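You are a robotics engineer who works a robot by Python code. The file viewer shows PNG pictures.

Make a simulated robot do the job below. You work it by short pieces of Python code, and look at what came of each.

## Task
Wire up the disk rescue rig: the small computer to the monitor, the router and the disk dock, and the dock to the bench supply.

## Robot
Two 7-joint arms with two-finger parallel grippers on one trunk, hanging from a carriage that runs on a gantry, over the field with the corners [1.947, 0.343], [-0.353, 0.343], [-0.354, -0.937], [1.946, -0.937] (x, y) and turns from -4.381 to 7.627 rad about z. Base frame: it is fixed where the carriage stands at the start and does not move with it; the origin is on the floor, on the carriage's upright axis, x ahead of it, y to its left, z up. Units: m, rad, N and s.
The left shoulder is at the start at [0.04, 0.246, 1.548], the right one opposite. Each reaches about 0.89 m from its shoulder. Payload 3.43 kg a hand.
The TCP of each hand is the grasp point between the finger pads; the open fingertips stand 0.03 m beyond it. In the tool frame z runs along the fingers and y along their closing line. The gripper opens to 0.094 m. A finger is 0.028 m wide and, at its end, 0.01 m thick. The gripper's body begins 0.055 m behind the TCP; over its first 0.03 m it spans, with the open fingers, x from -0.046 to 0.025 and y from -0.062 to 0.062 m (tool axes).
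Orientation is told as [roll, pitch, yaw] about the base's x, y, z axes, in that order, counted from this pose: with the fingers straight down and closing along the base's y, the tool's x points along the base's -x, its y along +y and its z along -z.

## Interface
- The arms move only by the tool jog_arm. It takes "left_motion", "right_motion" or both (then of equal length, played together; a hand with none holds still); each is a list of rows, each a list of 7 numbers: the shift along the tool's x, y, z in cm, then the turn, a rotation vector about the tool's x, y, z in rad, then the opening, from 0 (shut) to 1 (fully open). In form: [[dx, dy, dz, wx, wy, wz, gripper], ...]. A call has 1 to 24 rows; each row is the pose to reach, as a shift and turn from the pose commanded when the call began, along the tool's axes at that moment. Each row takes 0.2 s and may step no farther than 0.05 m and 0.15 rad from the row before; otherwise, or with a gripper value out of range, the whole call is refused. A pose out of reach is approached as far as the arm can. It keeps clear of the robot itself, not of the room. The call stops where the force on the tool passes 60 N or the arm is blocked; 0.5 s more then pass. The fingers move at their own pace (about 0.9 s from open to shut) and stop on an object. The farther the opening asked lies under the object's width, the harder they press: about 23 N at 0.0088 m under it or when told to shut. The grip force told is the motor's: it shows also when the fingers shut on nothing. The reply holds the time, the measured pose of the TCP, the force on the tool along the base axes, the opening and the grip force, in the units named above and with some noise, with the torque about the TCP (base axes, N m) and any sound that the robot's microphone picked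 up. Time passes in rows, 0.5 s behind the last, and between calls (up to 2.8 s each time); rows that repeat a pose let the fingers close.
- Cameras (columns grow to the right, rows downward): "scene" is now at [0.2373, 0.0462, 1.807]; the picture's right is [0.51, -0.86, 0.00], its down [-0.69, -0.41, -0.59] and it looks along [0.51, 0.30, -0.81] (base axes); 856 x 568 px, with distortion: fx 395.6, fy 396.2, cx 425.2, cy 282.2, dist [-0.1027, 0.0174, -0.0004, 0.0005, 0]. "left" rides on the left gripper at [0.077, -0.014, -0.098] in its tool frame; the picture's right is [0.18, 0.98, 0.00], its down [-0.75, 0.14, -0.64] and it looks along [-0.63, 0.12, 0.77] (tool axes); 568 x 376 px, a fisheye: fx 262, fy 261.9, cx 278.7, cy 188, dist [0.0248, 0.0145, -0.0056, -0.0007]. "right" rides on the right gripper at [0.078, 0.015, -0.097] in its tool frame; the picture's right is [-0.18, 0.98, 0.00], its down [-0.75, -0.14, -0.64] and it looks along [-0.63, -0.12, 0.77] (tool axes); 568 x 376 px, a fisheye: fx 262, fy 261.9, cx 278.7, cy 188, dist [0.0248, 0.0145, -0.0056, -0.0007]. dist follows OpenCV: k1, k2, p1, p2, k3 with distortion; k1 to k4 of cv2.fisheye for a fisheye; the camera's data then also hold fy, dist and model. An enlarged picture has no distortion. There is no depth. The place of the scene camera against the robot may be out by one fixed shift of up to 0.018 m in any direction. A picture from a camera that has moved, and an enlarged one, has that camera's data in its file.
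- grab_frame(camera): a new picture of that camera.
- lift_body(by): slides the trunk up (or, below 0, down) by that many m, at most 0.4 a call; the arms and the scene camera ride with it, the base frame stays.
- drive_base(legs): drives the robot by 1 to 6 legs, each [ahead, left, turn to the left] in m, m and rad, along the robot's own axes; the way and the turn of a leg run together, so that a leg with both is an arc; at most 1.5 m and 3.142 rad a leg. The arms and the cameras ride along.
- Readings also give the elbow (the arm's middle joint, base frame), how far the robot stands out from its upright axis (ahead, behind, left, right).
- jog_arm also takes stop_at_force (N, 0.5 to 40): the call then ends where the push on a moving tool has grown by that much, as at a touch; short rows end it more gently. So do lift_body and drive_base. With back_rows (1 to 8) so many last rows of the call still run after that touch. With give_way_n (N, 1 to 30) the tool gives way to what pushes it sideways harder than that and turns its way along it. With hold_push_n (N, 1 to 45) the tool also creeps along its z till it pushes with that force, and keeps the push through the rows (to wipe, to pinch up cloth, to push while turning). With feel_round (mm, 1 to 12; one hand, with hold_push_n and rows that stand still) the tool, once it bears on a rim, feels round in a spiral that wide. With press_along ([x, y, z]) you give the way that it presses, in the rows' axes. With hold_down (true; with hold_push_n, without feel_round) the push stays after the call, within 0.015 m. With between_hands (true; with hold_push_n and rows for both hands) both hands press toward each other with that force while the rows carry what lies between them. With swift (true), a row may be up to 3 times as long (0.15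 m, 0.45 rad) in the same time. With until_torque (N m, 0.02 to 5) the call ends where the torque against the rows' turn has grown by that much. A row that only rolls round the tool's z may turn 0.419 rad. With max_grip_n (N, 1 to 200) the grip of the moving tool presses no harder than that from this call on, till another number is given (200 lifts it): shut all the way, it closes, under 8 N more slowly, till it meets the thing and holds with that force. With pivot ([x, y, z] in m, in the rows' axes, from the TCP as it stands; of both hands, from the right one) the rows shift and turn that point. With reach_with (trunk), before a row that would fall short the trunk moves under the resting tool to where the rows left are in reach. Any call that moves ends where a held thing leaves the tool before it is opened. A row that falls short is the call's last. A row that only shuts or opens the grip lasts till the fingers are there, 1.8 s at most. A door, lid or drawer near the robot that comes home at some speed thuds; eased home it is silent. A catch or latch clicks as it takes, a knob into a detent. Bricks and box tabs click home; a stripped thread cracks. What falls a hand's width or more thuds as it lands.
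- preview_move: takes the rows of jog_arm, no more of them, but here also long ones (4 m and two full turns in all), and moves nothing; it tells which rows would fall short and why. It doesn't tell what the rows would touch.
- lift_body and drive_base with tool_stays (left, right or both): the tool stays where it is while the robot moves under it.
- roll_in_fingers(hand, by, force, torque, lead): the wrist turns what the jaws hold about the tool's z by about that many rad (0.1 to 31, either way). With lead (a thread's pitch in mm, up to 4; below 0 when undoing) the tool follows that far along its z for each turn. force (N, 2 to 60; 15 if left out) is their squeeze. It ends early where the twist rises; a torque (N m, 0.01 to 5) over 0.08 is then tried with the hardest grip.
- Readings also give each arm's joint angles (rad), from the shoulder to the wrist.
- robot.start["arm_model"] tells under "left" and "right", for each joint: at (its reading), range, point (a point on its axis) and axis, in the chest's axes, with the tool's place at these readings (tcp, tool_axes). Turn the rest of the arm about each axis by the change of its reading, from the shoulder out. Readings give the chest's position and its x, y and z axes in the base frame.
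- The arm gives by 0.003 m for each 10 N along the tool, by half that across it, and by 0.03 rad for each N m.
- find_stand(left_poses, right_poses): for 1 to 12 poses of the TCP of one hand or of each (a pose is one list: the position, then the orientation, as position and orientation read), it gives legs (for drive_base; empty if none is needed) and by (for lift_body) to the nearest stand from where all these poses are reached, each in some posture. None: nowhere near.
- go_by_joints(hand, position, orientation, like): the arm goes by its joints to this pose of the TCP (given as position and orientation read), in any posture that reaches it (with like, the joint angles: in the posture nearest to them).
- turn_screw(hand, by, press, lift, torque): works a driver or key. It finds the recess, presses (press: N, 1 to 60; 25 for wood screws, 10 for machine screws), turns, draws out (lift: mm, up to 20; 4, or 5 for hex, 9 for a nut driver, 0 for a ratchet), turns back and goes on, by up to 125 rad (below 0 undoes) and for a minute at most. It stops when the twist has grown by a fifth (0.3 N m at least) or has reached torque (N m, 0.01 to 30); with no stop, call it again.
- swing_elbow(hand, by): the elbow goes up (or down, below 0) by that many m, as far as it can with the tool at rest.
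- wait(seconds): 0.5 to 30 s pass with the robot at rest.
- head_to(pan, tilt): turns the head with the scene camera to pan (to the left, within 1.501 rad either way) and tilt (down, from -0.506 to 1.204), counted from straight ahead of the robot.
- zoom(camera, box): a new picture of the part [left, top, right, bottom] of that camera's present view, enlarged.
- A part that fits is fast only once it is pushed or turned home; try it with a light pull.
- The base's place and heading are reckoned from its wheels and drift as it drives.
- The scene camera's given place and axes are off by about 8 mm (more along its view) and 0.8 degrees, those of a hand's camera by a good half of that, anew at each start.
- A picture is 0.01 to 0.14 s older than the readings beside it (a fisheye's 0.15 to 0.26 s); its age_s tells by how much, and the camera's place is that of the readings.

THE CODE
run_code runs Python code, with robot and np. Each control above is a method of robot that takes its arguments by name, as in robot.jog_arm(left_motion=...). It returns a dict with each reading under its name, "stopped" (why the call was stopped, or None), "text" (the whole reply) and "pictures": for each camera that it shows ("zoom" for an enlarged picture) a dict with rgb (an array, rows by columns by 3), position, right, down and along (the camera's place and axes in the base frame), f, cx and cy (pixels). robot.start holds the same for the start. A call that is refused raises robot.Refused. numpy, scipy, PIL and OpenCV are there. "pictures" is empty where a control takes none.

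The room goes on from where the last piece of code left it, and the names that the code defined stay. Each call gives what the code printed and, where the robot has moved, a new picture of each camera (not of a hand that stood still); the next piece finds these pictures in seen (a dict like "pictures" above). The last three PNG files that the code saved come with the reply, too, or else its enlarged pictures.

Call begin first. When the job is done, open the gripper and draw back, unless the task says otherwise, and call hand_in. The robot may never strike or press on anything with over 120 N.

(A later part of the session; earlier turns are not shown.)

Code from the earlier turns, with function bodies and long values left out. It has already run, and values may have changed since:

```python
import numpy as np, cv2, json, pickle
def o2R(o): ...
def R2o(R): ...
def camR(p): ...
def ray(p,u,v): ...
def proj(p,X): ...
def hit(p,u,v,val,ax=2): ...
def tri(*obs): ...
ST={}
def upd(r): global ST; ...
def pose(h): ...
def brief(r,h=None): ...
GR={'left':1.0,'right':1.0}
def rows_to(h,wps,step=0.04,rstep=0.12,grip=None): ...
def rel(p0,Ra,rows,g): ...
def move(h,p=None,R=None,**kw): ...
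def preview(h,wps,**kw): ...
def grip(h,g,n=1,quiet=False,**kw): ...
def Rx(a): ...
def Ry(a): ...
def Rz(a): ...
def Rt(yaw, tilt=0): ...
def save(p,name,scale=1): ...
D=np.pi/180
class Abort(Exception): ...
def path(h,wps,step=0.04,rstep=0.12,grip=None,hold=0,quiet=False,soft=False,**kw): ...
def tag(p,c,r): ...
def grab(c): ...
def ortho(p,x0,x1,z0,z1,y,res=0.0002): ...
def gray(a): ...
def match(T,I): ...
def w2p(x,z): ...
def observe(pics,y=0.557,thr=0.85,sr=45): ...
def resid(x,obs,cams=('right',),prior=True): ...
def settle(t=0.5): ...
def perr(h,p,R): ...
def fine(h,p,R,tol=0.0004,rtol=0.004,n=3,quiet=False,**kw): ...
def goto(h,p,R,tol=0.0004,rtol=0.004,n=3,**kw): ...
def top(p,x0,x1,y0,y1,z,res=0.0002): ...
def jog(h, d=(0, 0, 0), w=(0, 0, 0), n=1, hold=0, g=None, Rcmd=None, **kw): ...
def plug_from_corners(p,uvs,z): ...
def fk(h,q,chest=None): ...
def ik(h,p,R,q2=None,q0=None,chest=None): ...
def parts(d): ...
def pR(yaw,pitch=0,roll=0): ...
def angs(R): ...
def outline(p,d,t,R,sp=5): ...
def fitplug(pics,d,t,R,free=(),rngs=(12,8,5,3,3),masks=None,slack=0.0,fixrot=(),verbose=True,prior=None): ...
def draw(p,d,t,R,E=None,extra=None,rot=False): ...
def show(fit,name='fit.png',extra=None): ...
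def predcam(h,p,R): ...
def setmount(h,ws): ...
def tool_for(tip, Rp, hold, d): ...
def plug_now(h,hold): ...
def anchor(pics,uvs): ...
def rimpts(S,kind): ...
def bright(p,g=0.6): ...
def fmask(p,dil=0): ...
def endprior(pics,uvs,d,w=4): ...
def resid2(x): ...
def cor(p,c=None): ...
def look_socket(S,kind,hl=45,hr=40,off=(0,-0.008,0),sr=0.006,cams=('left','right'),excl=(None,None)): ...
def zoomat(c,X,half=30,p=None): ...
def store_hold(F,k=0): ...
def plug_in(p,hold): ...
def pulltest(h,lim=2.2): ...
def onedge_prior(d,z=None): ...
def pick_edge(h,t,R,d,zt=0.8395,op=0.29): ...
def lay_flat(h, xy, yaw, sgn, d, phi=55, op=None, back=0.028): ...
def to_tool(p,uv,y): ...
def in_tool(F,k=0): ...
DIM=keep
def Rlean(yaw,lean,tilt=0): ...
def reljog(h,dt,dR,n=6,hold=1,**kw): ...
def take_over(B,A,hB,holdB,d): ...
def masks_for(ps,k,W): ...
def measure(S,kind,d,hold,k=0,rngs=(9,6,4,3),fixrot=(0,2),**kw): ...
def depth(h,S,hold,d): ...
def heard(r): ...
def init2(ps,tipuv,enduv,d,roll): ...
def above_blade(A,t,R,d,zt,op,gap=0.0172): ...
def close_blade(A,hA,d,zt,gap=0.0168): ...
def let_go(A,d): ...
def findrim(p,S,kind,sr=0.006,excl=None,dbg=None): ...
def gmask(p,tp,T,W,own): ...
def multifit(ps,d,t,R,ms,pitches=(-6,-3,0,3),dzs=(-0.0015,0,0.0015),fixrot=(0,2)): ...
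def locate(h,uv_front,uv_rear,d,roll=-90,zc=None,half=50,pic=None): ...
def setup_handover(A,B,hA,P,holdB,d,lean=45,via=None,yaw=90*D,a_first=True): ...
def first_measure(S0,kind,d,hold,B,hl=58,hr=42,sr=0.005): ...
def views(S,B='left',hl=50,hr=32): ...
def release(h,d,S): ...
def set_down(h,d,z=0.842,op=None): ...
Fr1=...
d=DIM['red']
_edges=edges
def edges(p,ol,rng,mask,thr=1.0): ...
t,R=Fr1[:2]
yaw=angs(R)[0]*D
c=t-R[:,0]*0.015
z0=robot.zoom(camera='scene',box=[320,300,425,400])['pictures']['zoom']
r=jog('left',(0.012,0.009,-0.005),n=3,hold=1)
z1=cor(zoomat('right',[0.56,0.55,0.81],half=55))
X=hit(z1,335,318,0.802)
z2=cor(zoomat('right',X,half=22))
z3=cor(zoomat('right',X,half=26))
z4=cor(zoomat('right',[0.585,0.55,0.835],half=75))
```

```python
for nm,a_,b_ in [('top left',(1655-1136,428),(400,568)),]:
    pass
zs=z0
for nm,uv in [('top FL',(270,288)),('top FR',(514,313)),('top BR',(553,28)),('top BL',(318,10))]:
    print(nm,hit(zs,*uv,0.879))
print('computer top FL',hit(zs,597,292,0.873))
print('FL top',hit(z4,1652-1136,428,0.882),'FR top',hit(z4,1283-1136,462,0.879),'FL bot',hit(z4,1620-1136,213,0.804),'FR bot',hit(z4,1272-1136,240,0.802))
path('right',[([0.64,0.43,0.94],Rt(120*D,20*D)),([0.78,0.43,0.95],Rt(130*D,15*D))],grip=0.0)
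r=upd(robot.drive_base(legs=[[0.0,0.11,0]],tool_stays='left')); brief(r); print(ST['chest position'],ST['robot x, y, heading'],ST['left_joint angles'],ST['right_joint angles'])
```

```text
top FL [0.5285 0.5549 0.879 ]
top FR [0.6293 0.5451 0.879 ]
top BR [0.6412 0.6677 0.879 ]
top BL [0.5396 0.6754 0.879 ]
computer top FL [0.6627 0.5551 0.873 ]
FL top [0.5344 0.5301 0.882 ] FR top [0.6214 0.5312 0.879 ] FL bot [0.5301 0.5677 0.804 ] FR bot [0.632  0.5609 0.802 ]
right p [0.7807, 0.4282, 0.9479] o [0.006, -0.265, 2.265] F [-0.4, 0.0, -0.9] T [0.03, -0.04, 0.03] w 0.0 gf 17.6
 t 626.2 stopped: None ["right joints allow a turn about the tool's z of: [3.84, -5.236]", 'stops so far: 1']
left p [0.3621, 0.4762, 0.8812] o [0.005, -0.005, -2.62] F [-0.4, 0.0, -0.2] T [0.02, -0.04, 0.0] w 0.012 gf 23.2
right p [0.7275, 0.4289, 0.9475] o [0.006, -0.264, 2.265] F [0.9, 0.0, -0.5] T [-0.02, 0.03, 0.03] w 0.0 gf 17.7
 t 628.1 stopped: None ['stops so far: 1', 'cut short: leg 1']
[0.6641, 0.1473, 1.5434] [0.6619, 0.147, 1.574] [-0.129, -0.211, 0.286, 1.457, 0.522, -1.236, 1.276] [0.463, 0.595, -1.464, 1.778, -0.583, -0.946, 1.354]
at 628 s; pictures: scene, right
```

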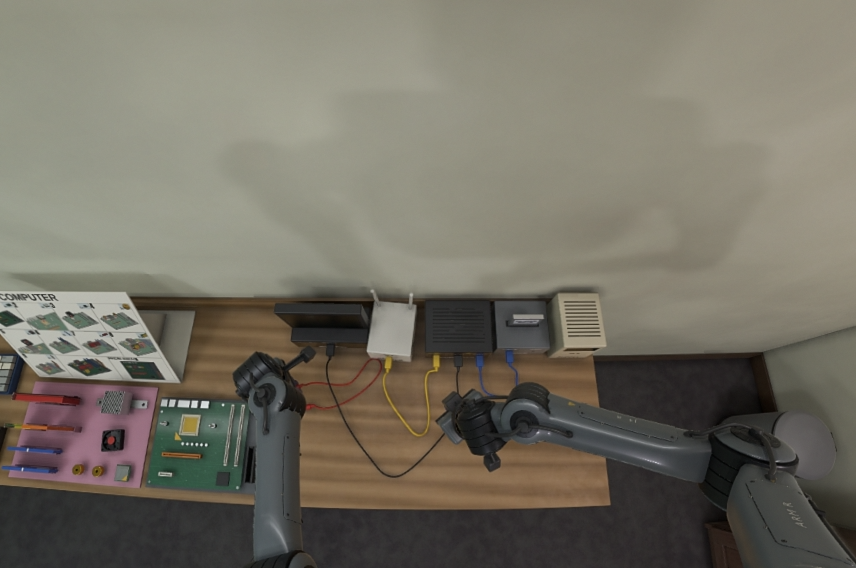

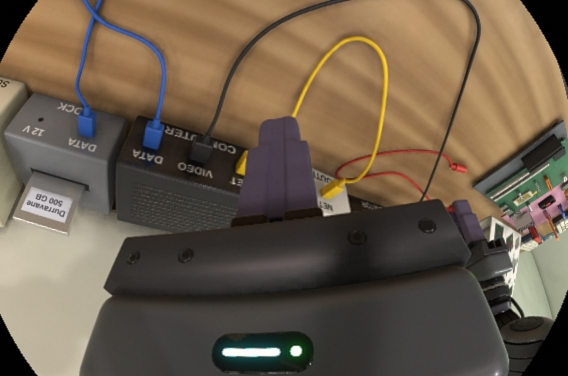

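```python
Rb=Rt(125*D,25*D)
preview('left',[([0.40,0.44,0.875],Rt(190*D)),([0.43,0.42,0.86],Rt(170*D)),([0.40,0.35,0.86],Rt(170*D))])
preview('right',[([0.60,0.48,0.92],Rb),([0.553,0.515,0.889],Rb),([0.553,0.545,0.889],Rb)])
r=path('left',[([0.40,0.44,0.875],Rt(190*D)),([0.43,0.42,0.86],Rt(170*D))],step=0.012,stop_at_force=2.5)
r=path('right',[([0.60,0.48,0.92],Rb),([0.553,0.515,0.889],Rb)],step=0.02,hold=1)
r=jog('right',(0,0.026,0),n=22,stop_at_force=1.8); brief(r,'right')
z0=robot.zoom(camera='scene',box=[320,300,455,400])['pictures']['zoom']
```

```text
every row is in reach
every row is in reach
left p [0.4293, 0.4178, 0.8606] o [0.002, 0.0, 2.969] F [-1.3, -0.2, 0.3] T [0.01, -0.01, -0.03] w 0.012 gf 23.1
 t 632.3 stopped: None ["left joints allow a turn about the tool's z of: [6.283, -0.175]", 'stops so far: 1']
right p [0.5505, 0.5131, 0.8883] o [0.001, -0.435, 2.18] F [-0.5, -1.0, 0.3] T [0.02, 0.03, 0.01] w 0.0 gf 17.7
 t 635.2 stopped: None ["right joints allow a turn about the tool's z of: [2.094, -5.411]", 'stops so far: 1']
right p [0.5521, 0.5358, 0.8885] o [0.001, -0.435, 2.18] F [0.1, -0.4, 0.0] T [-0.02, 0.0, 0.01] w 0.0 gf 16.7
 t 639.8 stopped: stopped in row 21 (right hand): the force on the tool changed by as much as was asked; the commanded pose now lies on the row's line, as far along as the tool got ["right joints allow a turn about the tool's z of: [1.92, -5.411]", 'stops so far: 1', "stopped in row 21 (right hand): the force on the tool changed by as much as was asked; the commanded pose now lies on the row's line, as far along as the tool got"]
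at 640 s; pictures: scene, right, left, 960_zoom.png
```

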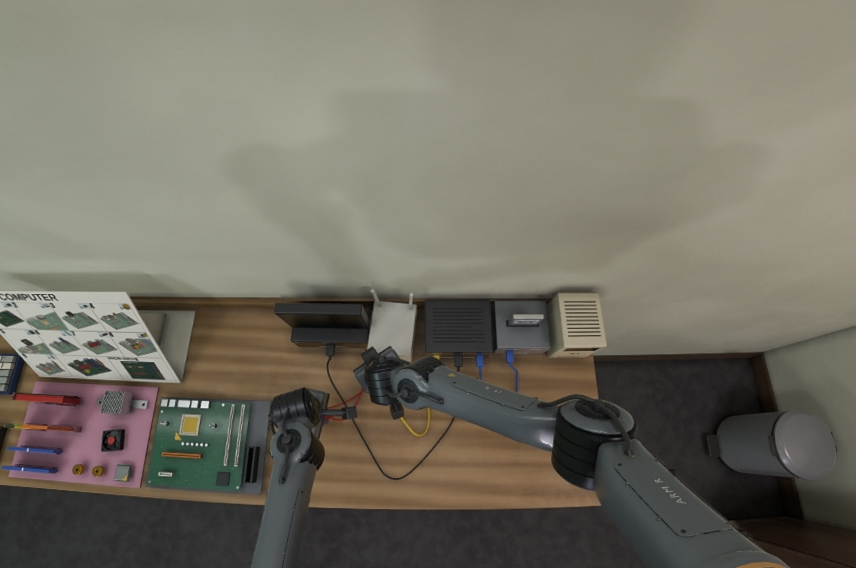

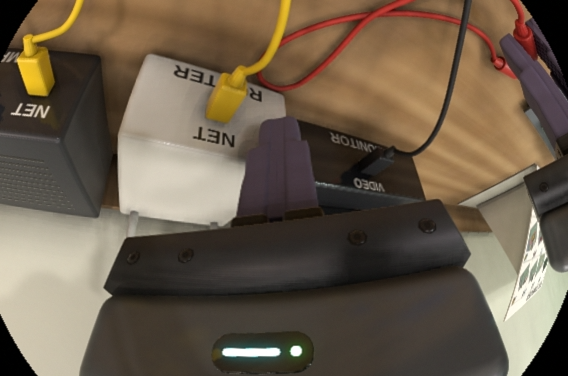

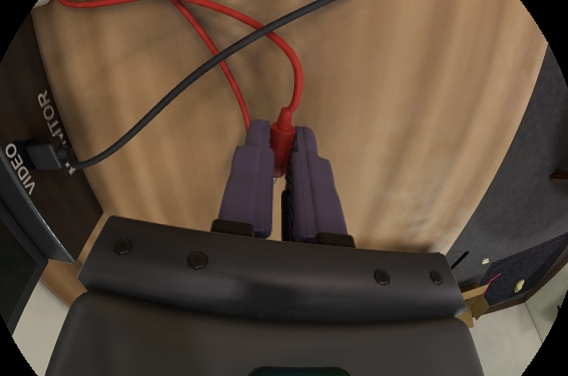

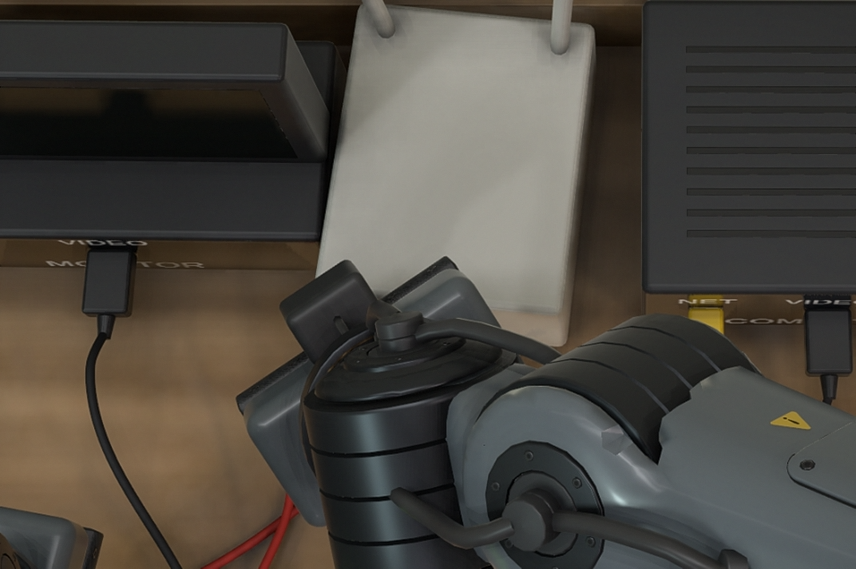

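```python
r=jog('right',(0,0.0013,0),hold=3); brief(r,'right')
w0=grab('right')
for i in range(4):
    r=jog('left',np.array([-0.4,-0.92,0])*0.016,n=8,stop_at_force=5); brief(r)
    if r['stopped']: break
z=zoomat('right',[0.545,0.55,0.803],half=60)
```

```text
right p [0.5521, 0.5359, 0.8886] o [0.001, -0.435, 2.18] F [-0.2, -2.7, 0.5] T [-0.03, 0.05, 0.04] w 0.0 gf 17.3
 t 640.7 stopped: None ["right joints allow a turn about the tool's z of: [1.92, -5.411]", 'stops so far: 1']
left p [0.4237, 0.4028, 0.8598] o [0.0, 0.0, 2.971] F [0.4, 0.4, -1.0] T [0.02, 0.0, 0.03] w 0.012 gf 23.1
right p [0.5521, 0.5359, 0.8886] o [0.001, -0.433, 2.18] F [0.2, -2.3, 0.7] T [-0.01, 0.0, 0.02] w 0.0 gf 17.1
 t 642.6 stopped: None ["left joints allow a turn about the tool's z of: [6.283, -0.175]", 'stops so far: 1']
left p [0.4169, 0.3888, 0.8592] o [0.002, 0.0, 2.969] F [0.0, -0.1, -0.6] T [0.0, 0.04, 0.0] w 0.012 gf 22.7
right p [0.5516, 0.5353, 0.8871] o [0.003, -0.429, 2.183] F [-0.4, -3.8, -3.7] T [-0.17, 0.01, 0.05] w 0.0 gf 16.6
 t 645.3 stopped: None ["left joints allow a turn about the tool's z of: [6.283, -0.175]", 'stops so far: 1']
left p [0.4107, 0.3752, 0.8597] o [0.002, 0.0, 2.969] F [-0.6, -0.8, -0.6] T [0.03, 0.01, 0.0] w 0.012 gf 22.6
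right p [0.5516, 0.5353, 0.8871] o [0.003, -0.429, 2.183] F [-0.3, -4.7, -1.8] T [-0.14, 0.0, 0.03] w 0.0 gf 17.0
 t 647.2 stopped: None ["left joints allow a turn about the tool's z of: [6.283, 0.0]", 'stops so far: 1']
left p [0.4043, 0.3587, 0.8597] o [0.002, 0.0, 2.969] F [0.4, -0.6, 0.2] T [-0.02, 0.04, 0.02] w 0.012 gf 23.2
right p [0.5516, 0.5353, 0.8871] o [0.003, -0.429, 2.183] F [-1.1, -5.0, -2.7] T [-0.15, -0.01, 0.03] w 0.0 gf 17.0
 t 649.1 stopped: None ["left joints allow a turn about the tool's z of: [6.283, 0.0]", 'stops so far: 1']
at 649 s; pictures: scene, left, 969_zoom.png
```

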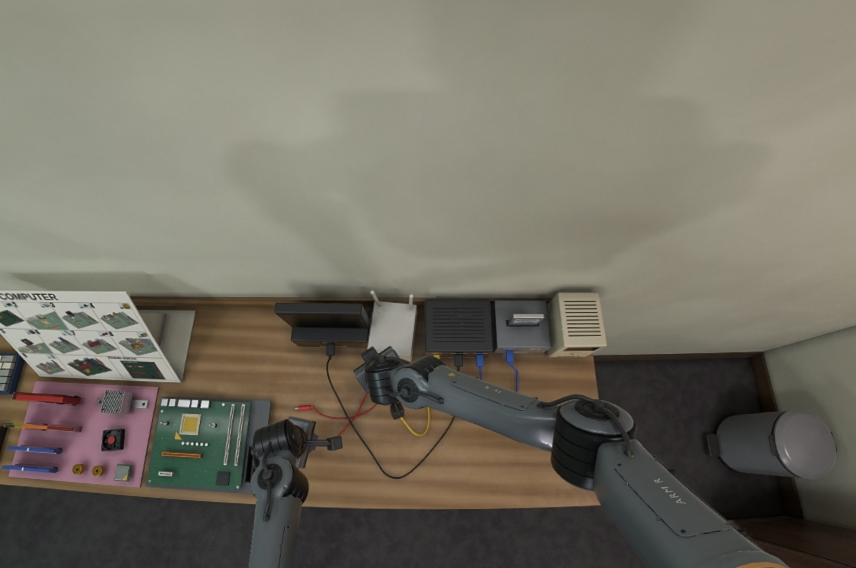

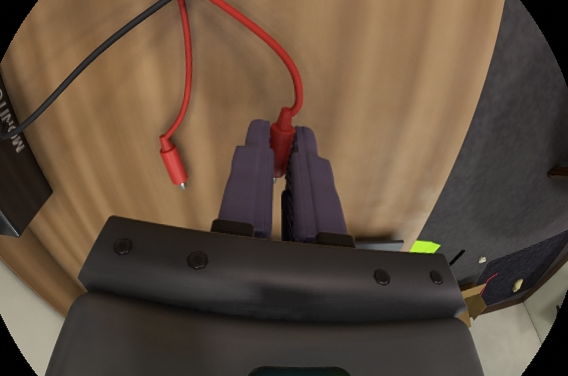

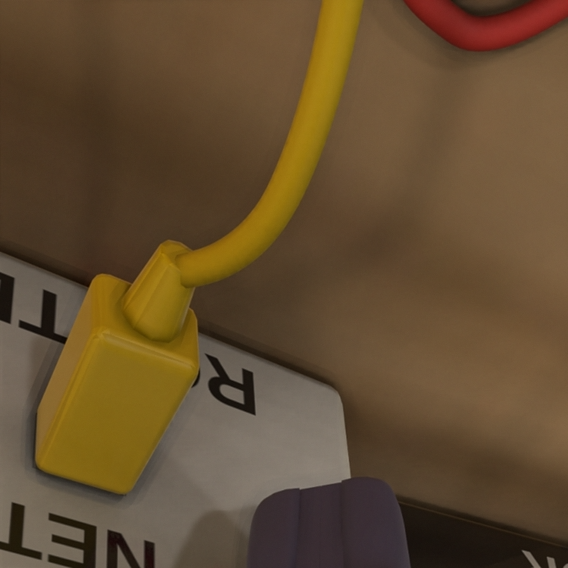

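```python
r=jog('right',(0,-0.002,-0.002),n=3,hold=2); brief(r,'right')
r=jog('right',(0,-0.02,0.004),n=6,hold=1); brief(r,'right')
path('right',[([0.60,0.47,0.95],Rb),([0.80,0.44,0.98],Rt(115*D,15*D)),([0.97,0.42,0.98],Rt(110*D,10*D))],grip=1.0)
r=path('left',[([0.38,0.35,0.95],Rt(165*D)),([0.55,0.33,0.97],Rt(130*D)),([0.72,0.33,0.92],Rt(85*D))],step=0.012,stop_at_force=3)
z=robot.zoom(camera='scene',box=[290,340,530,500])
```

```text
right p [0.5516, 0.5352, 0.8871] o [0.001, -0.43, 2.181] F [-0.4, -2.0, -2.5] T [-0.09, -0.01, 0.06] w 0.0 gf 17.1
 t 650.2 stopped: None ["right joints allow a turn about the tool's z of: [1.92, -5.411]", 'stops so far: 1']
right p [0.5528, 0.5157, 0.8902] o [0.002, -0.436, 2.181] F [0.7, 0.1, 0.3] T [0.02, 0.0, 0.03] w 0.0 gf 17.6
 t 651.9 stopped: None ["right joints allow a turn about the tool's z of: [2.094, -5.411]", 'stops so far: 1']
right p [0.9721, 0.4184, 0.9831] o [0.003, -0.181, 1.925] F [-0.4, 0.4, -0.5] T [0.01, 0.02, 0.01] w 0.094 gf 0.1
 t 655.2 stopped: None ["right joints allow a turn about the tool's z of: [1.571, -4.712]", 'stops so far: 1']
left p [0.7206, 0.328, 0.9206] o [-0.005, 0.006, 1.483] F [0.5, 0.3, 0.1] T [0.05, 0.02, 0.01] w 0.012 gf 22.9
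 t 674.6 stopped: None ["left joints allow a turn about the tool's z of: [6.283, -2.094]", 'stops so far: 1']
at 675 s; pictures: scene, right, left, 976_zoom.png
```

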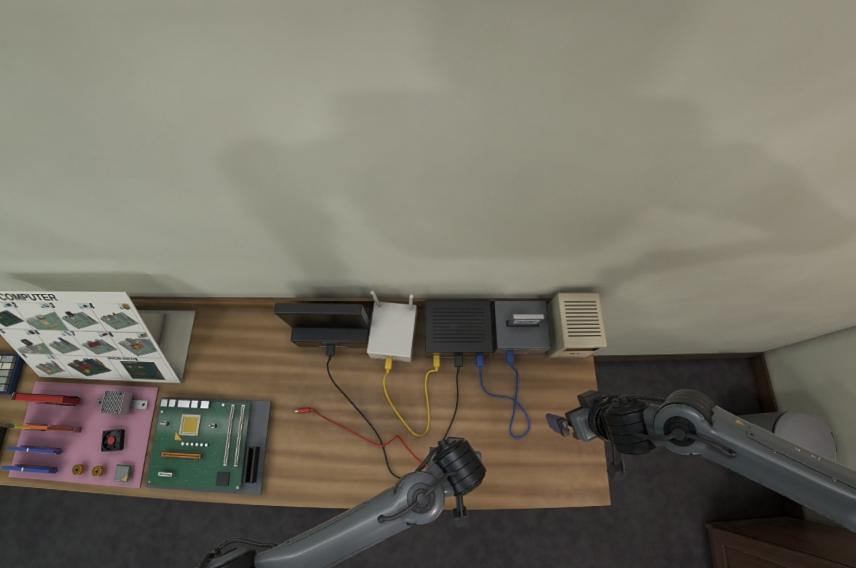

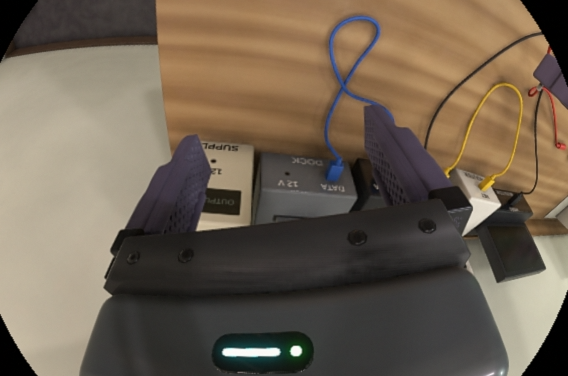

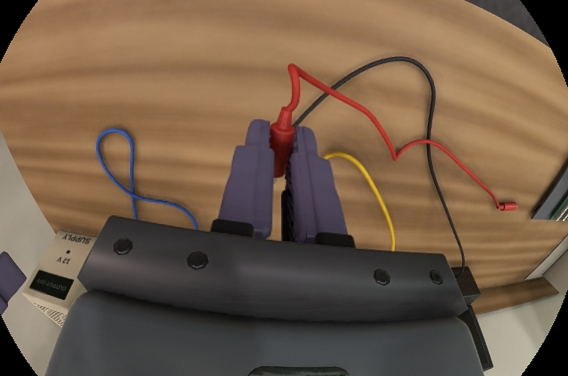

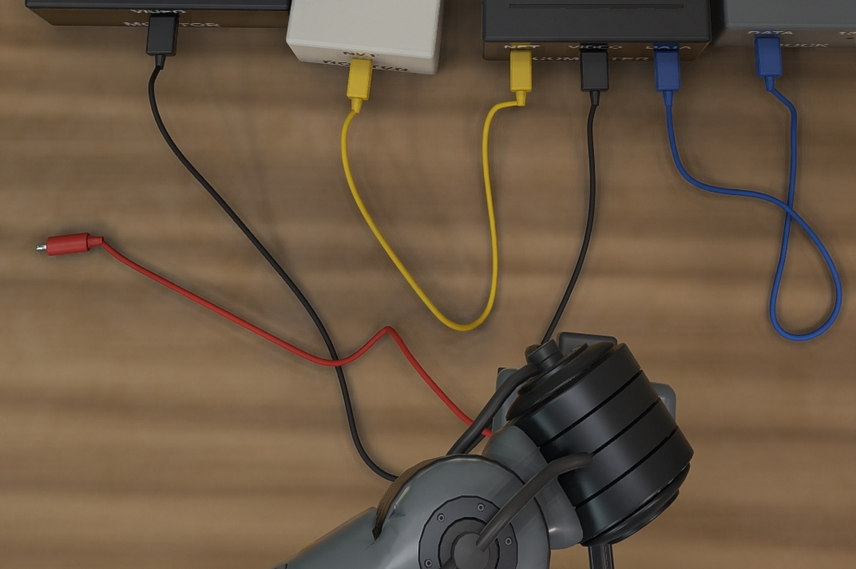

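```python
r=path('left',[([0.77,0.335,0.865],Rt(65*D))],step=0.01,stop_at_force=3)
set_down('left',d,z=0.840)
Rn=Rlean(90*D,-18*D,10*D)
r=path('left',[([0.70,0.36,0.95],Rt(80*D)),([0.52,0.46,0.93],Rt(90*D,15*D)),([0.51,0.49,0.91],Rt(90*D,15*D))],grip=0.8); settle()
w=cor(grab('left')); z=cor(zoomat('left',[0.55,0.565,0.83],half=80)); save(bright(z,0.8),'b.png')
```

```text
left p [0.7703, 0.3348, 0.8638] o [0.008, -0.001, 1.14] F [-1.0, 1.0, -0.2] T [0.02, 0.0, 0.01] w 0.012 gf 22.7
 t 678.1 stopped: None ["left joints allow a turn about the tool's z of: [4.014, -1.047]", 'stops so far: 1']
left p [0.7711, 0.3353, 0.8304] o [0.008, -0.001, 1.133] F [-0.3, 0.1, 1.0] T [-0.03, 0.03, 0.03] w 0.012 gf 22.9
 t 681.9 stopped: stopped in row 10 (left hand): the force on the tool changed by as much as was asked; the commanded pose now lies on the row's line, as far along as the tool got ["left joints allow a turn about the tool's z of: [1.396, -0.349]", 'stops so far: 1', "stopped in row 10 (left hand): the force on the tool changed by as much as was asked; the commanded pose now lies on the row's line, as far along as the tool got"]
left p [0.771, 0.3353, 0.8304] o [0.008, -0.001, 1.133] F [-0.1, 0.0, 0.3] T [0.01, -0.01, 0.0] w 0.0257 gf 0.0
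 t 683.1 stopped: None ["left joints allow a turn about the tool's z of: [1.396, -0.349]", 'stops so far: 1']
left p [0.7714, 0.3365, 0.8902] o [0.008, -0.003, 1.133] F [0.0, -0.1, 0.5] T [-0.06, 0.01, 0.02] w 0.0257 gf 0.1
 t 684.5 stopped: None ["left joints allow a turn about the tool's z of: [4.887, -1.396]", 'stops so far: 1']
left p [0.5097, 0.4871, 0.9104] o [-0.002, -0.259, 1.573] F [-0.6, 0.0, -0.7] T [-0.06, 0.02, 0.0] w 0.0752 gf 0.0
 t 686.9 stopped: None ["left joints allow a turn about the tool's z of: [5.76, -1.92]", 'stops so far: 1']
at 687 s; pictures: scene, left, b.png
```

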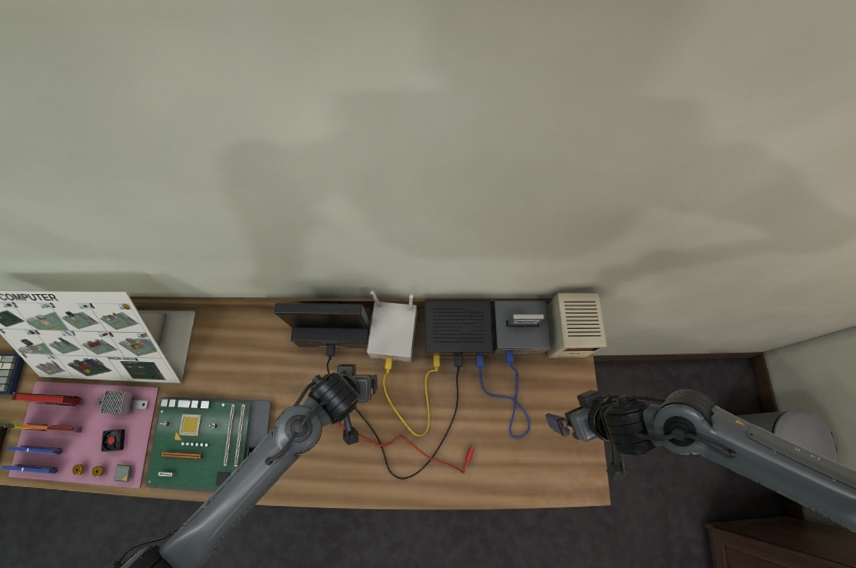

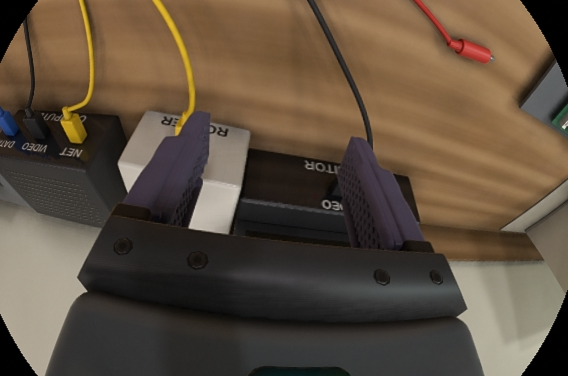

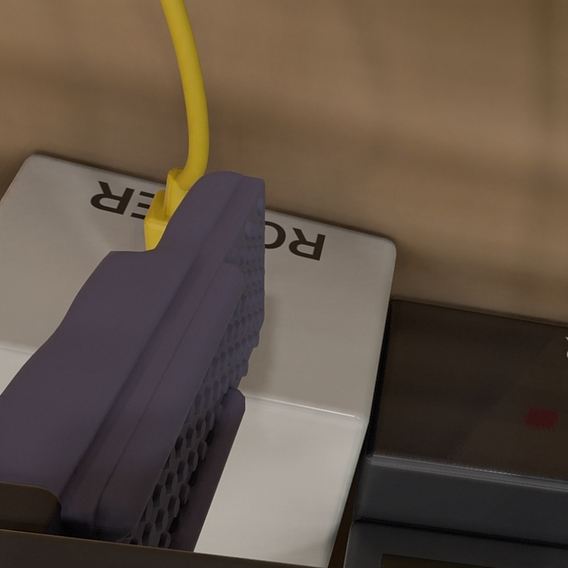

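```python
import inspect
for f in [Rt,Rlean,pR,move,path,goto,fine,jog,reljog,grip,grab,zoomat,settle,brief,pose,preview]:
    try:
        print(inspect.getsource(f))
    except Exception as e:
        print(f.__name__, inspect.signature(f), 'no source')
save(grab('scene'),'s.png'); save(grab('left'),'l.png'); save(grab('right'),'r.png')
```

```text
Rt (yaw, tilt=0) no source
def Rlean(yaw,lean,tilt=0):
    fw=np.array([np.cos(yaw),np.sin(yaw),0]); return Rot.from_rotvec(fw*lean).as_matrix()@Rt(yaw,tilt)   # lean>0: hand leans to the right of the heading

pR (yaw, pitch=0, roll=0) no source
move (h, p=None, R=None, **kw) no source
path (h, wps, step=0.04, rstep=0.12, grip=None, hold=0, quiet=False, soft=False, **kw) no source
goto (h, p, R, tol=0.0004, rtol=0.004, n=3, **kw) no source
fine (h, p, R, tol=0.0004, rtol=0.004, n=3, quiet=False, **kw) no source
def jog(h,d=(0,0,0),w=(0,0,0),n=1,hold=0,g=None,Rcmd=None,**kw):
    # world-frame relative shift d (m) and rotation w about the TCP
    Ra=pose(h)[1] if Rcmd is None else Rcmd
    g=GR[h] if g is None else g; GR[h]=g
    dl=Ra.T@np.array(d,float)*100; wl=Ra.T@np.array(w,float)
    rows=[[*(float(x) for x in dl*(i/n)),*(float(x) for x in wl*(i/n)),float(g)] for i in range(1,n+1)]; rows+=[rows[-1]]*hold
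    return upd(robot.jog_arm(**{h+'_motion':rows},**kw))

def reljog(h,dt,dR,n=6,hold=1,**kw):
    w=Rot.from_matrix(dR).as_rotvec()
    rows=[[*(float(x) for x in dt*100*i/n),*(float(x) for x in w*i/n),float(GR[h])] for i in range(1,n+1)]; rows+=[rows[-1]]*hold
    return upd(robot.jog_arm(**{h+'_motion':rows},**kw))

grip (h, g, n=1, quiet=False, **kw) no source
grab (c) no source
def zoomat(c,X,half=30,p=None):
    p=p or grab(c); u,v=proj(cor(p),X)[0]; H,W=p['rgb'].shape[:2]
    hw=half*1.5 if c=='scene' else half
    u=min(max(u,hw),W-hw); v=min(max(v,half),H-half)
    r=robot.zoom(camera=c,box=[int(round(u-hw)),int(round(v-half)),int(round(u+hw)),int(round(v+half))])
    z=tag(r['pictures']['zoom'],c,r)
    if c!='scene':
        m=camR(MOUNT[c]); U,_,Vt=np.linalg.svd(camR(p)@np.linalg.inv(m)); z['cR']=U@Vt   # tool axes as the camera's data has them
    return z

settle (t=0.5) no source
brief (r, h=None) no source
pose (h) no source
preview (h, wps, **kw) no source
at 687 s; pictures: s.png, l.png, r.png
```

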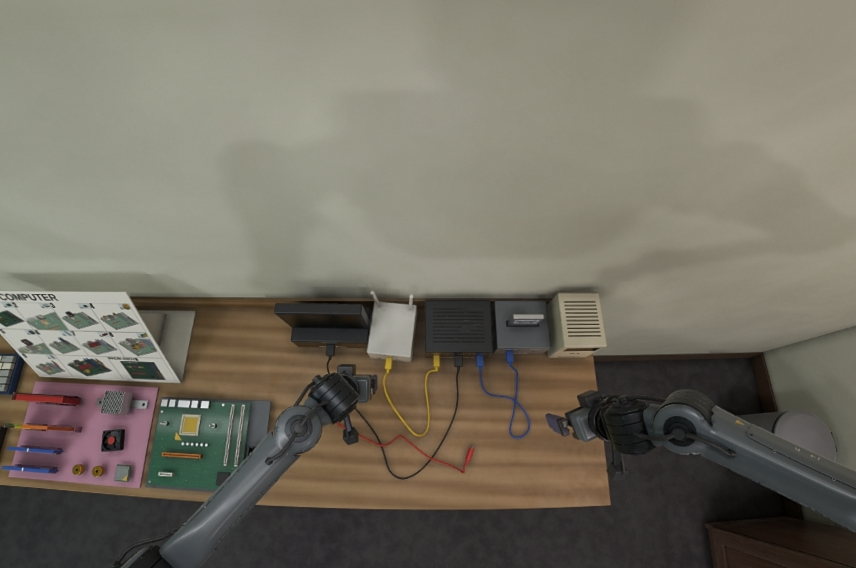

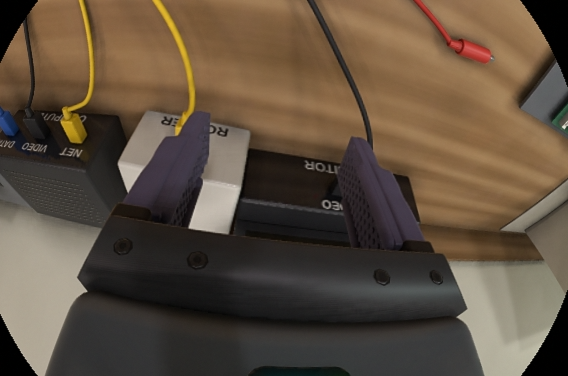

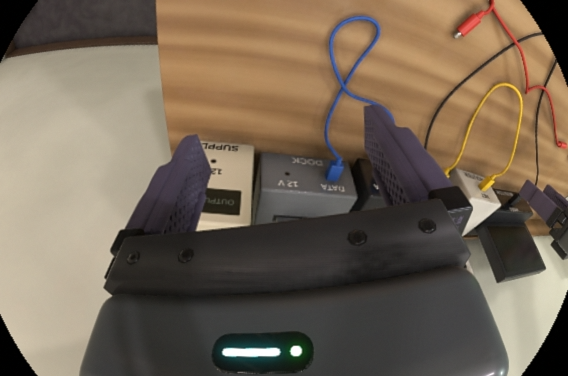

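```python
d=DIM['red']
print(ST['left_joint_angles'] if 'left_joint_angles' in ST else [k for k in ST])
wps=[([0.47,0.44,0.93],Rt(120*D,18*D)),([0.43,0.44,0.91],Rt(187*D,23*D))]
print(preview('left',wps))
print(preview('left',wps+[([0.39,0.435,0.835],Rt(187*D,23*D))]))
```

```text
['stopped', 'text', 'time_s', 'left_position', 'left_orientation', 'left_contact_force', 'left_mean force', 'left_torque', 'left_width', 'left_finger_force', 'left_joint angles', 'left_elbow', 'right_position', 'right_orientation', 'right_contact_force', 'right_mean force', 'right_torque', 'right_width', 'right_finger_force', 'right_joint angles', 'right_elbow', 'trunk travel left (down, up)', 'robot x, y, heading', 'stands out', 'chest position', 'chest axes', 'head pan, tilt', 'stops so far', 'pictures']
every row is in reach
{'stopped': None, 'text': 'every row is in reach', 'every row is in reach': '', 'pictures': {}}
every row is in reach
{'stopped': None, 'text': 'every row is in reach', 'every row is in reach': '', 'pictures': {}}
at 687 s; pictures: scene
```

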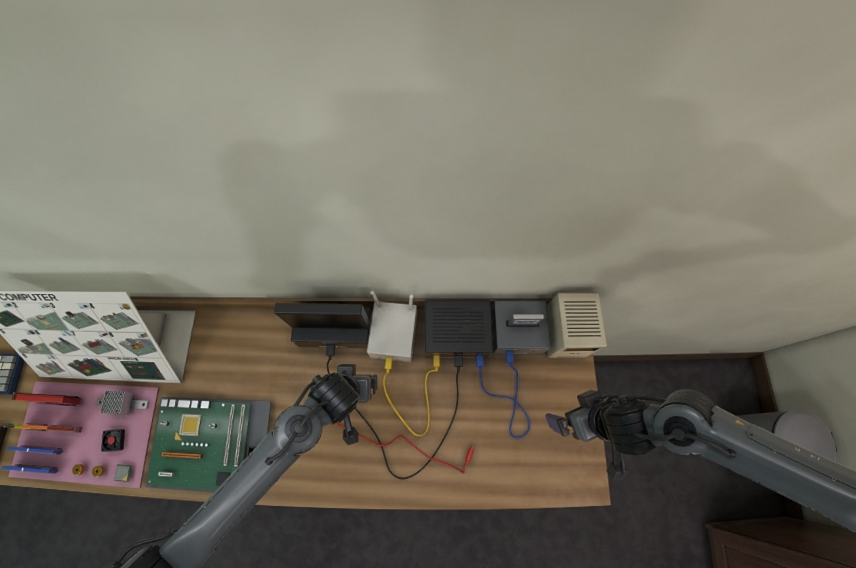

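```python
w=cor(grab('left')); print(hit(w,490,57,0.806),hit(w,462,47,0.806))
r=path('left',[([0.47,0.44,0.93],Rt(120*D,18*D)),([0.42,0.44,0.90],Rt(187*D,23*D))],step=0.03,hold=1)
settle(); print(ST['left_joint angles'])
```

```text
[0.3577 0.4267 0.806 ] [0.3872 0.4304 0.806 ]
left p [0.4162, 0.4402, 0.8997] o [0.0, -0.403, -3.023] F [0.9, -0.3, -0.2] T [-0.01, -0.01, -0.01] w 0.0752 gf 0.1
 t 690.9 stopped: None ["left joints allow a turn about the tool's z of: [6.283, -2.269]", 'stops so far: 1']
[-0.07, 0.293, -0.787, 1.452, 0.993, -1.466, 1.501]
at 691 s; pictures: scene, left
```

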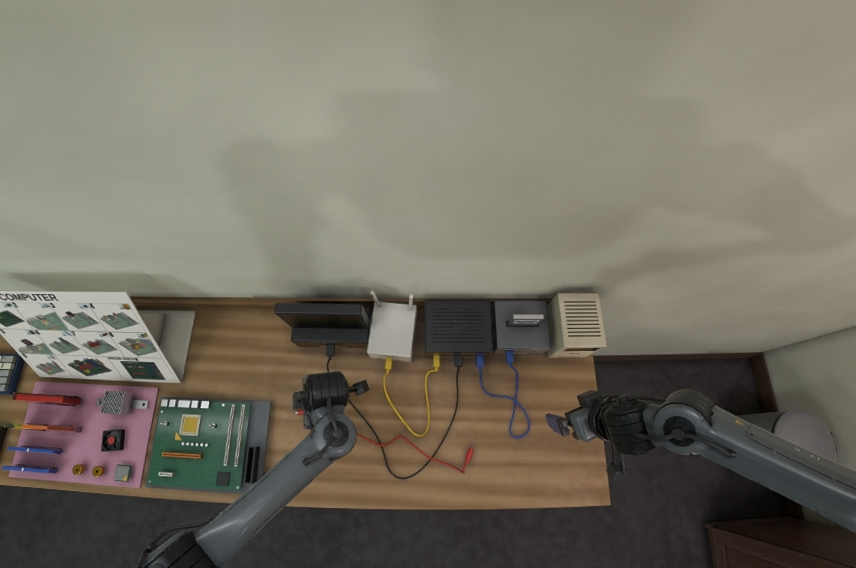

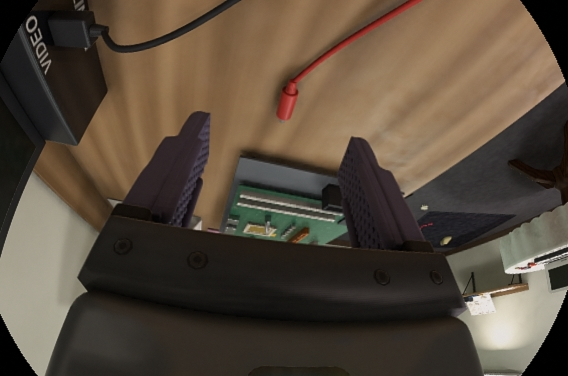

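```python
w=cor(grab('left')); print('plate edge',hit(w,242,150,0.80),hit(w,340,172,0.80))
F=locate('left',(284,119),(289,94),d,roll=0,half=35)
print(F[0],angs(F[1]))
```

```text
plate edge [0.2882 0.4509 0.8   ] [0.2883 0.3359 0.8   ]
fit t [0.3618 0.4269 0.8073] yaw/pitch/roll [-173.7   -0.     0. ] n [145] med|e| 0.49 {} 
[0.3618 0.4269 0.8073] [-173.6686   -0.006     0.0018]
at 691 s; pictures: fit.png
```

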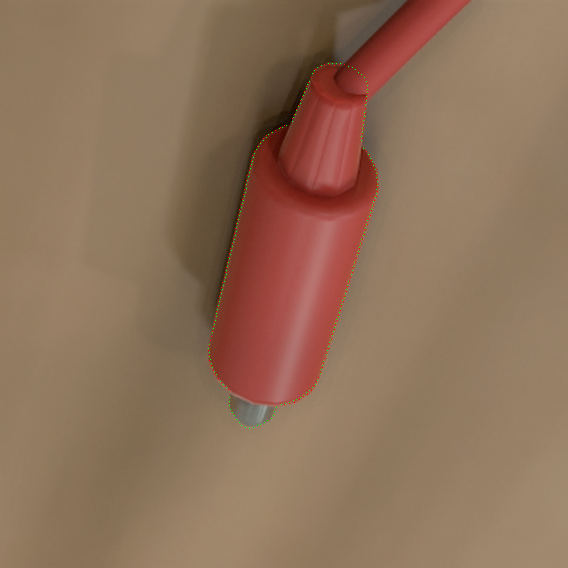

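```python
t,R=F[:2]; yaw=np.arctan2(R[1,0],R[0,0]); Rg=Rt(yaw,15*D)
tipc=t-R[:,0]*0.020; tipc[2]=0.8044
Pg=tipc-0.030*Rg[:,2]; print(Pg)
GR['left']=0.33
goto('left',Pg+[0,0,0.022],Rg)
settle()
z=cor(zoomat('left',t-R[:,0]*0.014,half=55))
F=fitplug([z],d,t,R,rngs=(18,12,8,5,3),fixrot=(0,1),prior=lambda t_,R_: np.array([(t_[2]-0.8064)*1500])); show(F)
h_=store_hold(F); print(h_[0],angs(Rt(0,15*D)@h_[1]))
```

```text
[0.3894 0.4299 0.8334]
left p [0.3906, 0.4298, 0.854] o [0.0, -0.264, -3.035] F [0.5, -0.1, 0.1] T [0.01, 0.01, 0.03] w 0.0317 gf 0.1
 t 696.1 stopped: None ['stops so far: 1']
fit t [0.3619 0.427  0.8065] yaw/pitch/roll [-173.7   -0.     0. ] n [117] med|e| 0.39 {} 
[-0.0156  0.0008  0.0532] [ 0.178   0.0798 -0.0131]
at 697 s; pictures: scene, left, fit.png
```

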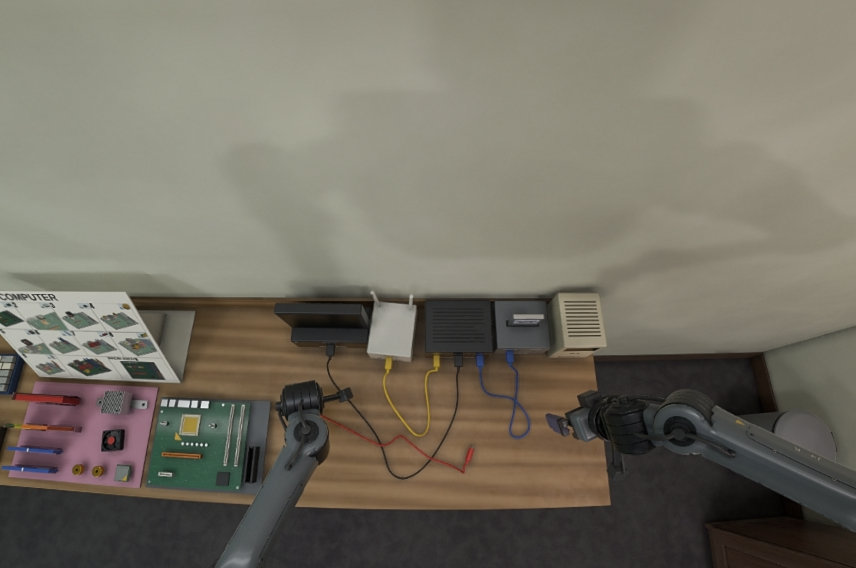

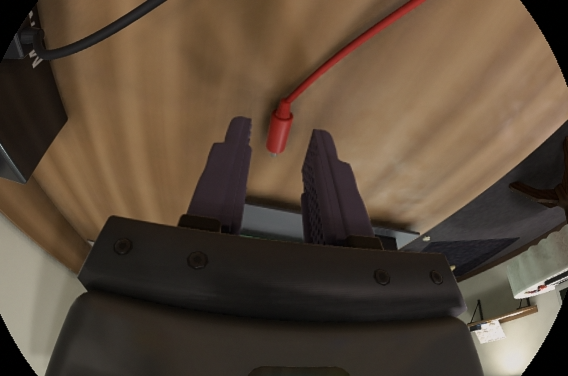

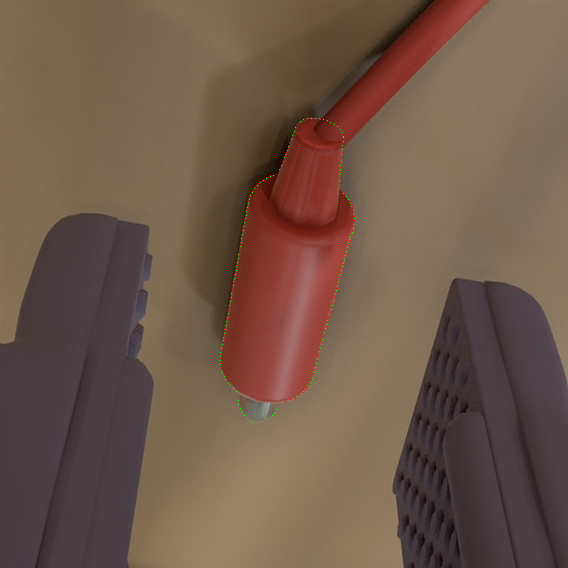

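```python
p0,_=pose('left')
r=jog('left',(Pg[0]-p0[0],Pg[1]-p0[1],0.838-p0[2]),n=4,hold=1); brief(r,'left')
r=jog('left',(0,0,-0.008),n=10,stop_at_force=2.5); brief(r,'left')
r=settle(); brief(r,'left')
```

```text
left p [0.3895, 0.4305, 0.8392] o [0.0, -0.264, -3.035] F [0.2, -0.8, 0.1] T [0.03, 0.01, -0.02] w 0.0317 gf 0.1
 t 697.8 stopped: None ["left joints allow a turn about the tool's z of: [6.283, -1.047]", 'stops so far: 1']
left p [0.3897, 0.4303, 0.833] o [0.0, -0.262, -3.035] F [0.0, -0.6, 0.0] T [0.01, 0.04, 0.0] w 0.0314 gf 0.1
 t 700.2 stopped: stopped in row 10 (left hand): the force on the tool changed by as much as was asked; the commanded pose now lies on the row's line, as far along as the tool got ["left joints allow a turn about the tool's z of: [6.283, -1.047]", 'stops so far: 1', "stopped in row 10 (left hand): the force on the tool changed by as much as was asked; the commanded pose now lies on the row's line, as far along as the tool got"]
left p [0.3896, 0.4304, 0.833] o [0.0, -0.264, -3.035] F [-0.4, -0.9, 0.6] T [0.0, 0.02, 0.02] w 0.0314 gf 0.1
 t 700.8 stopped: None ['stops so far: 1']
at 701 s; pictures: scene, left
```

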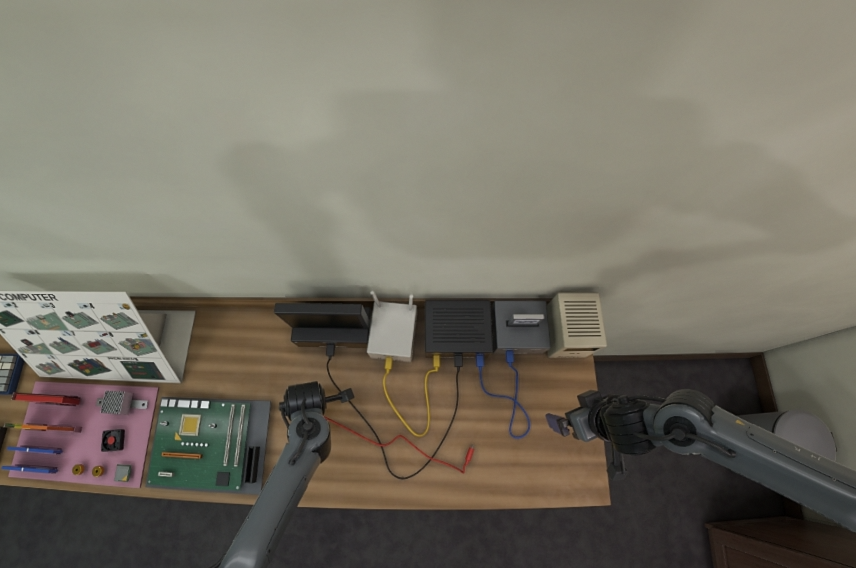

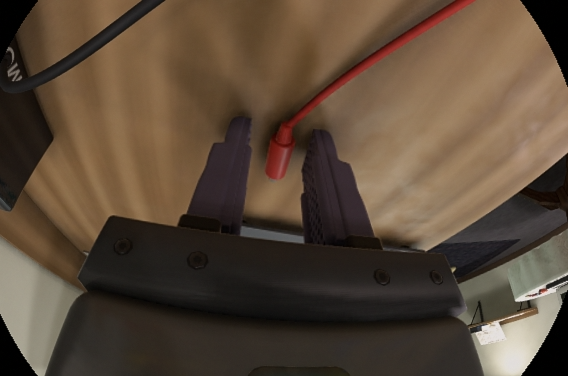

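```python
r=jog('left',(0,0,0.0003),n=1)
grip('left',0.17,n=2)
grip('left',0.0,n=4)
r=jog('left',(0,0,0.03),n=6,hold=1); brief(r,'left')
settle()
hold=(np.array([-0.021,0,0.0325]),Rt(0,15*D).T@np.eye(3))
z=cor(zoomat('left',plug_now('left',hold)[0]+[0.012,0,0],half=45))
t,R=plug_in(z,hold); ms=masks_for([z],0,d['W']/1000)
F=fitplug([z],d,t,R,rngs=(12,8,5,3),fixrot=(0,1),masks=ms); show(F)
h_=store_hold(F); print(h_[0],angs(Rt(0,15*D)@h_[1]))
```

```text
left p [0.3895, 0.4293, 0.8338] o [0.0, -0.264, -3.035] F [-0.3, 0.2, -0.3] T [-0.03, 0.02, -0.01] w 0.0165 gf 0.0
 t 702.2 stopped: None ["left joints allow a turn about the tool's z of: [6.283, -1.047]", 'stops so far: 1']
left p [0.3896, 0.4293, 0.8339] o [0.0, -0.264, -3.035] F [-0.2, -1.0, -0.4] T [-0.02, -0.02, 0.01] w 0.012 gf 22.8
 t 703.6 stopped: None ["left joints allow a turn about the tool's z of: [6.283, -1.047]", 'stops so far: 1']
left p [0.3887, 0.4314, 0.8611] o [0.0, -0.264, -3.035] F [0.5, -0.6, 0.5] T [-0.01, 0.0, 0.01] w 0.012 gf 23.0
 t 705.2 stopped: None ["left joints allow a turn about the tool's z of: [6.283, -1.047]", 'stops so far: 1']
fit t [0.368  0.4313 0.8439] yaw/pitch/roll [-175.3   -0.2    0. ] n [67] med|e| 0.48 {} 
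[-0.0154 -0.0018  0.0219] [-1.3533 -0.0009  0.0001]
at 706 s; pictures: scene, left, fit.png
```

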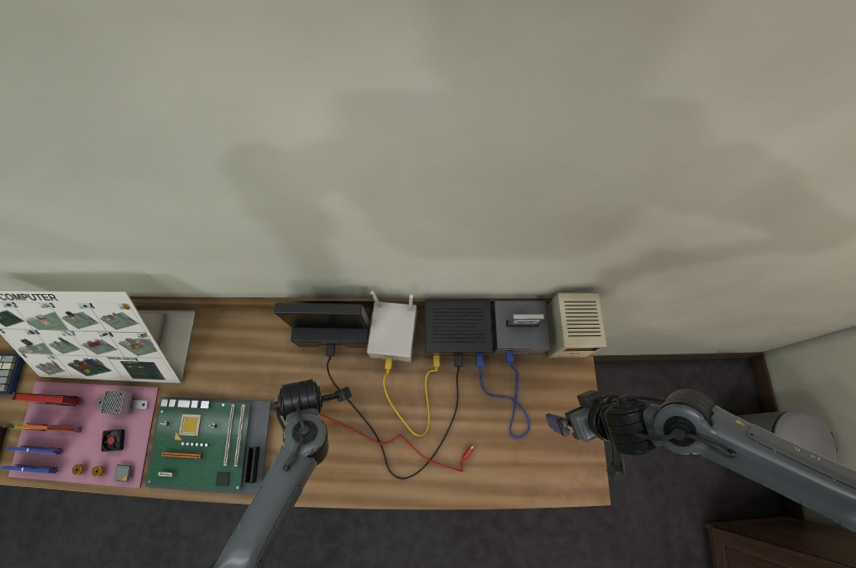

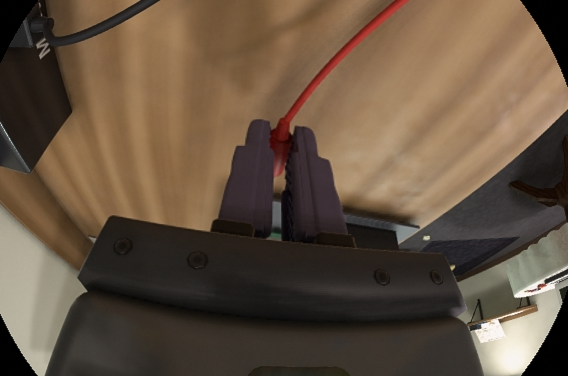

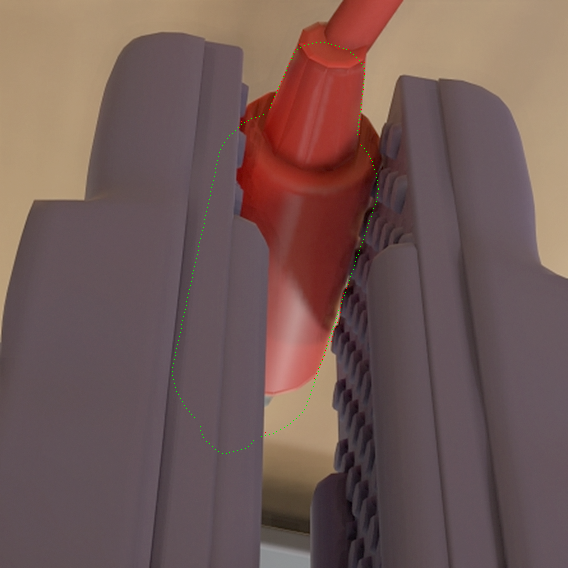

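```python
t,R=plug_in(z,hold)
im=z['rgb'].copy()
for k,i,j,a,uv,n in outline(z,d,t,R)[0]: cv2.circle(im,(int(uv[0]),int(uv[1])),1,(0,255,0),-1)
save(im,'o.png')
```

```text
at 706 s; pictures: o.png
```

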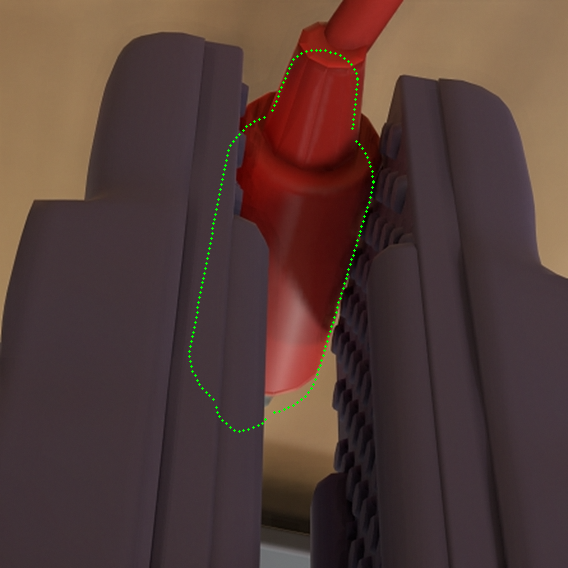

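```python
hold=(np.array([-0.0185,0,0.0335]),Rt(0,15*D).T@np.eye(3))
r=path('left',[([0.43,0.43,0.90],Rt(175*D,15*D)),([0.52,0.43,0.93],Rt(130*D,15*D)),([0.60,0.43,0.94],Rt(95*D,15*D))],step=0.02,rstep=0.1,hold=1,stop_at_force=3)
r=move('right',[0.86,0.42,0.99],Rt(115*D,12*D),step=0.03)
```

```text
left p [0.5989, 0.4289, 0.9442] o [-0.009, -0.267, 1.663] F [-0.6, -0.8, 0.1] T [-0.05, -0.02, -0.03] w 0.012 gf 22.6
 t 715.7 stopped: None ["left joints allow a turn about the tool's z of: [6.283, -2.094]", 'stops so far: 1']
right p [0.8615, 0.4238, 0.9906] o [-0.003, -0.212, 2.006] F [0.2, 0.6, -0.3] T [-0.03, 0.03, 0.0] w 0.094 gf 0.0
 t 717.0 stopped: None ["right joints allow a turn about the tool's z of: [3.665, -5.236]", 'stops so far: 1']
at 717 s; pictures: scene, right, left
```

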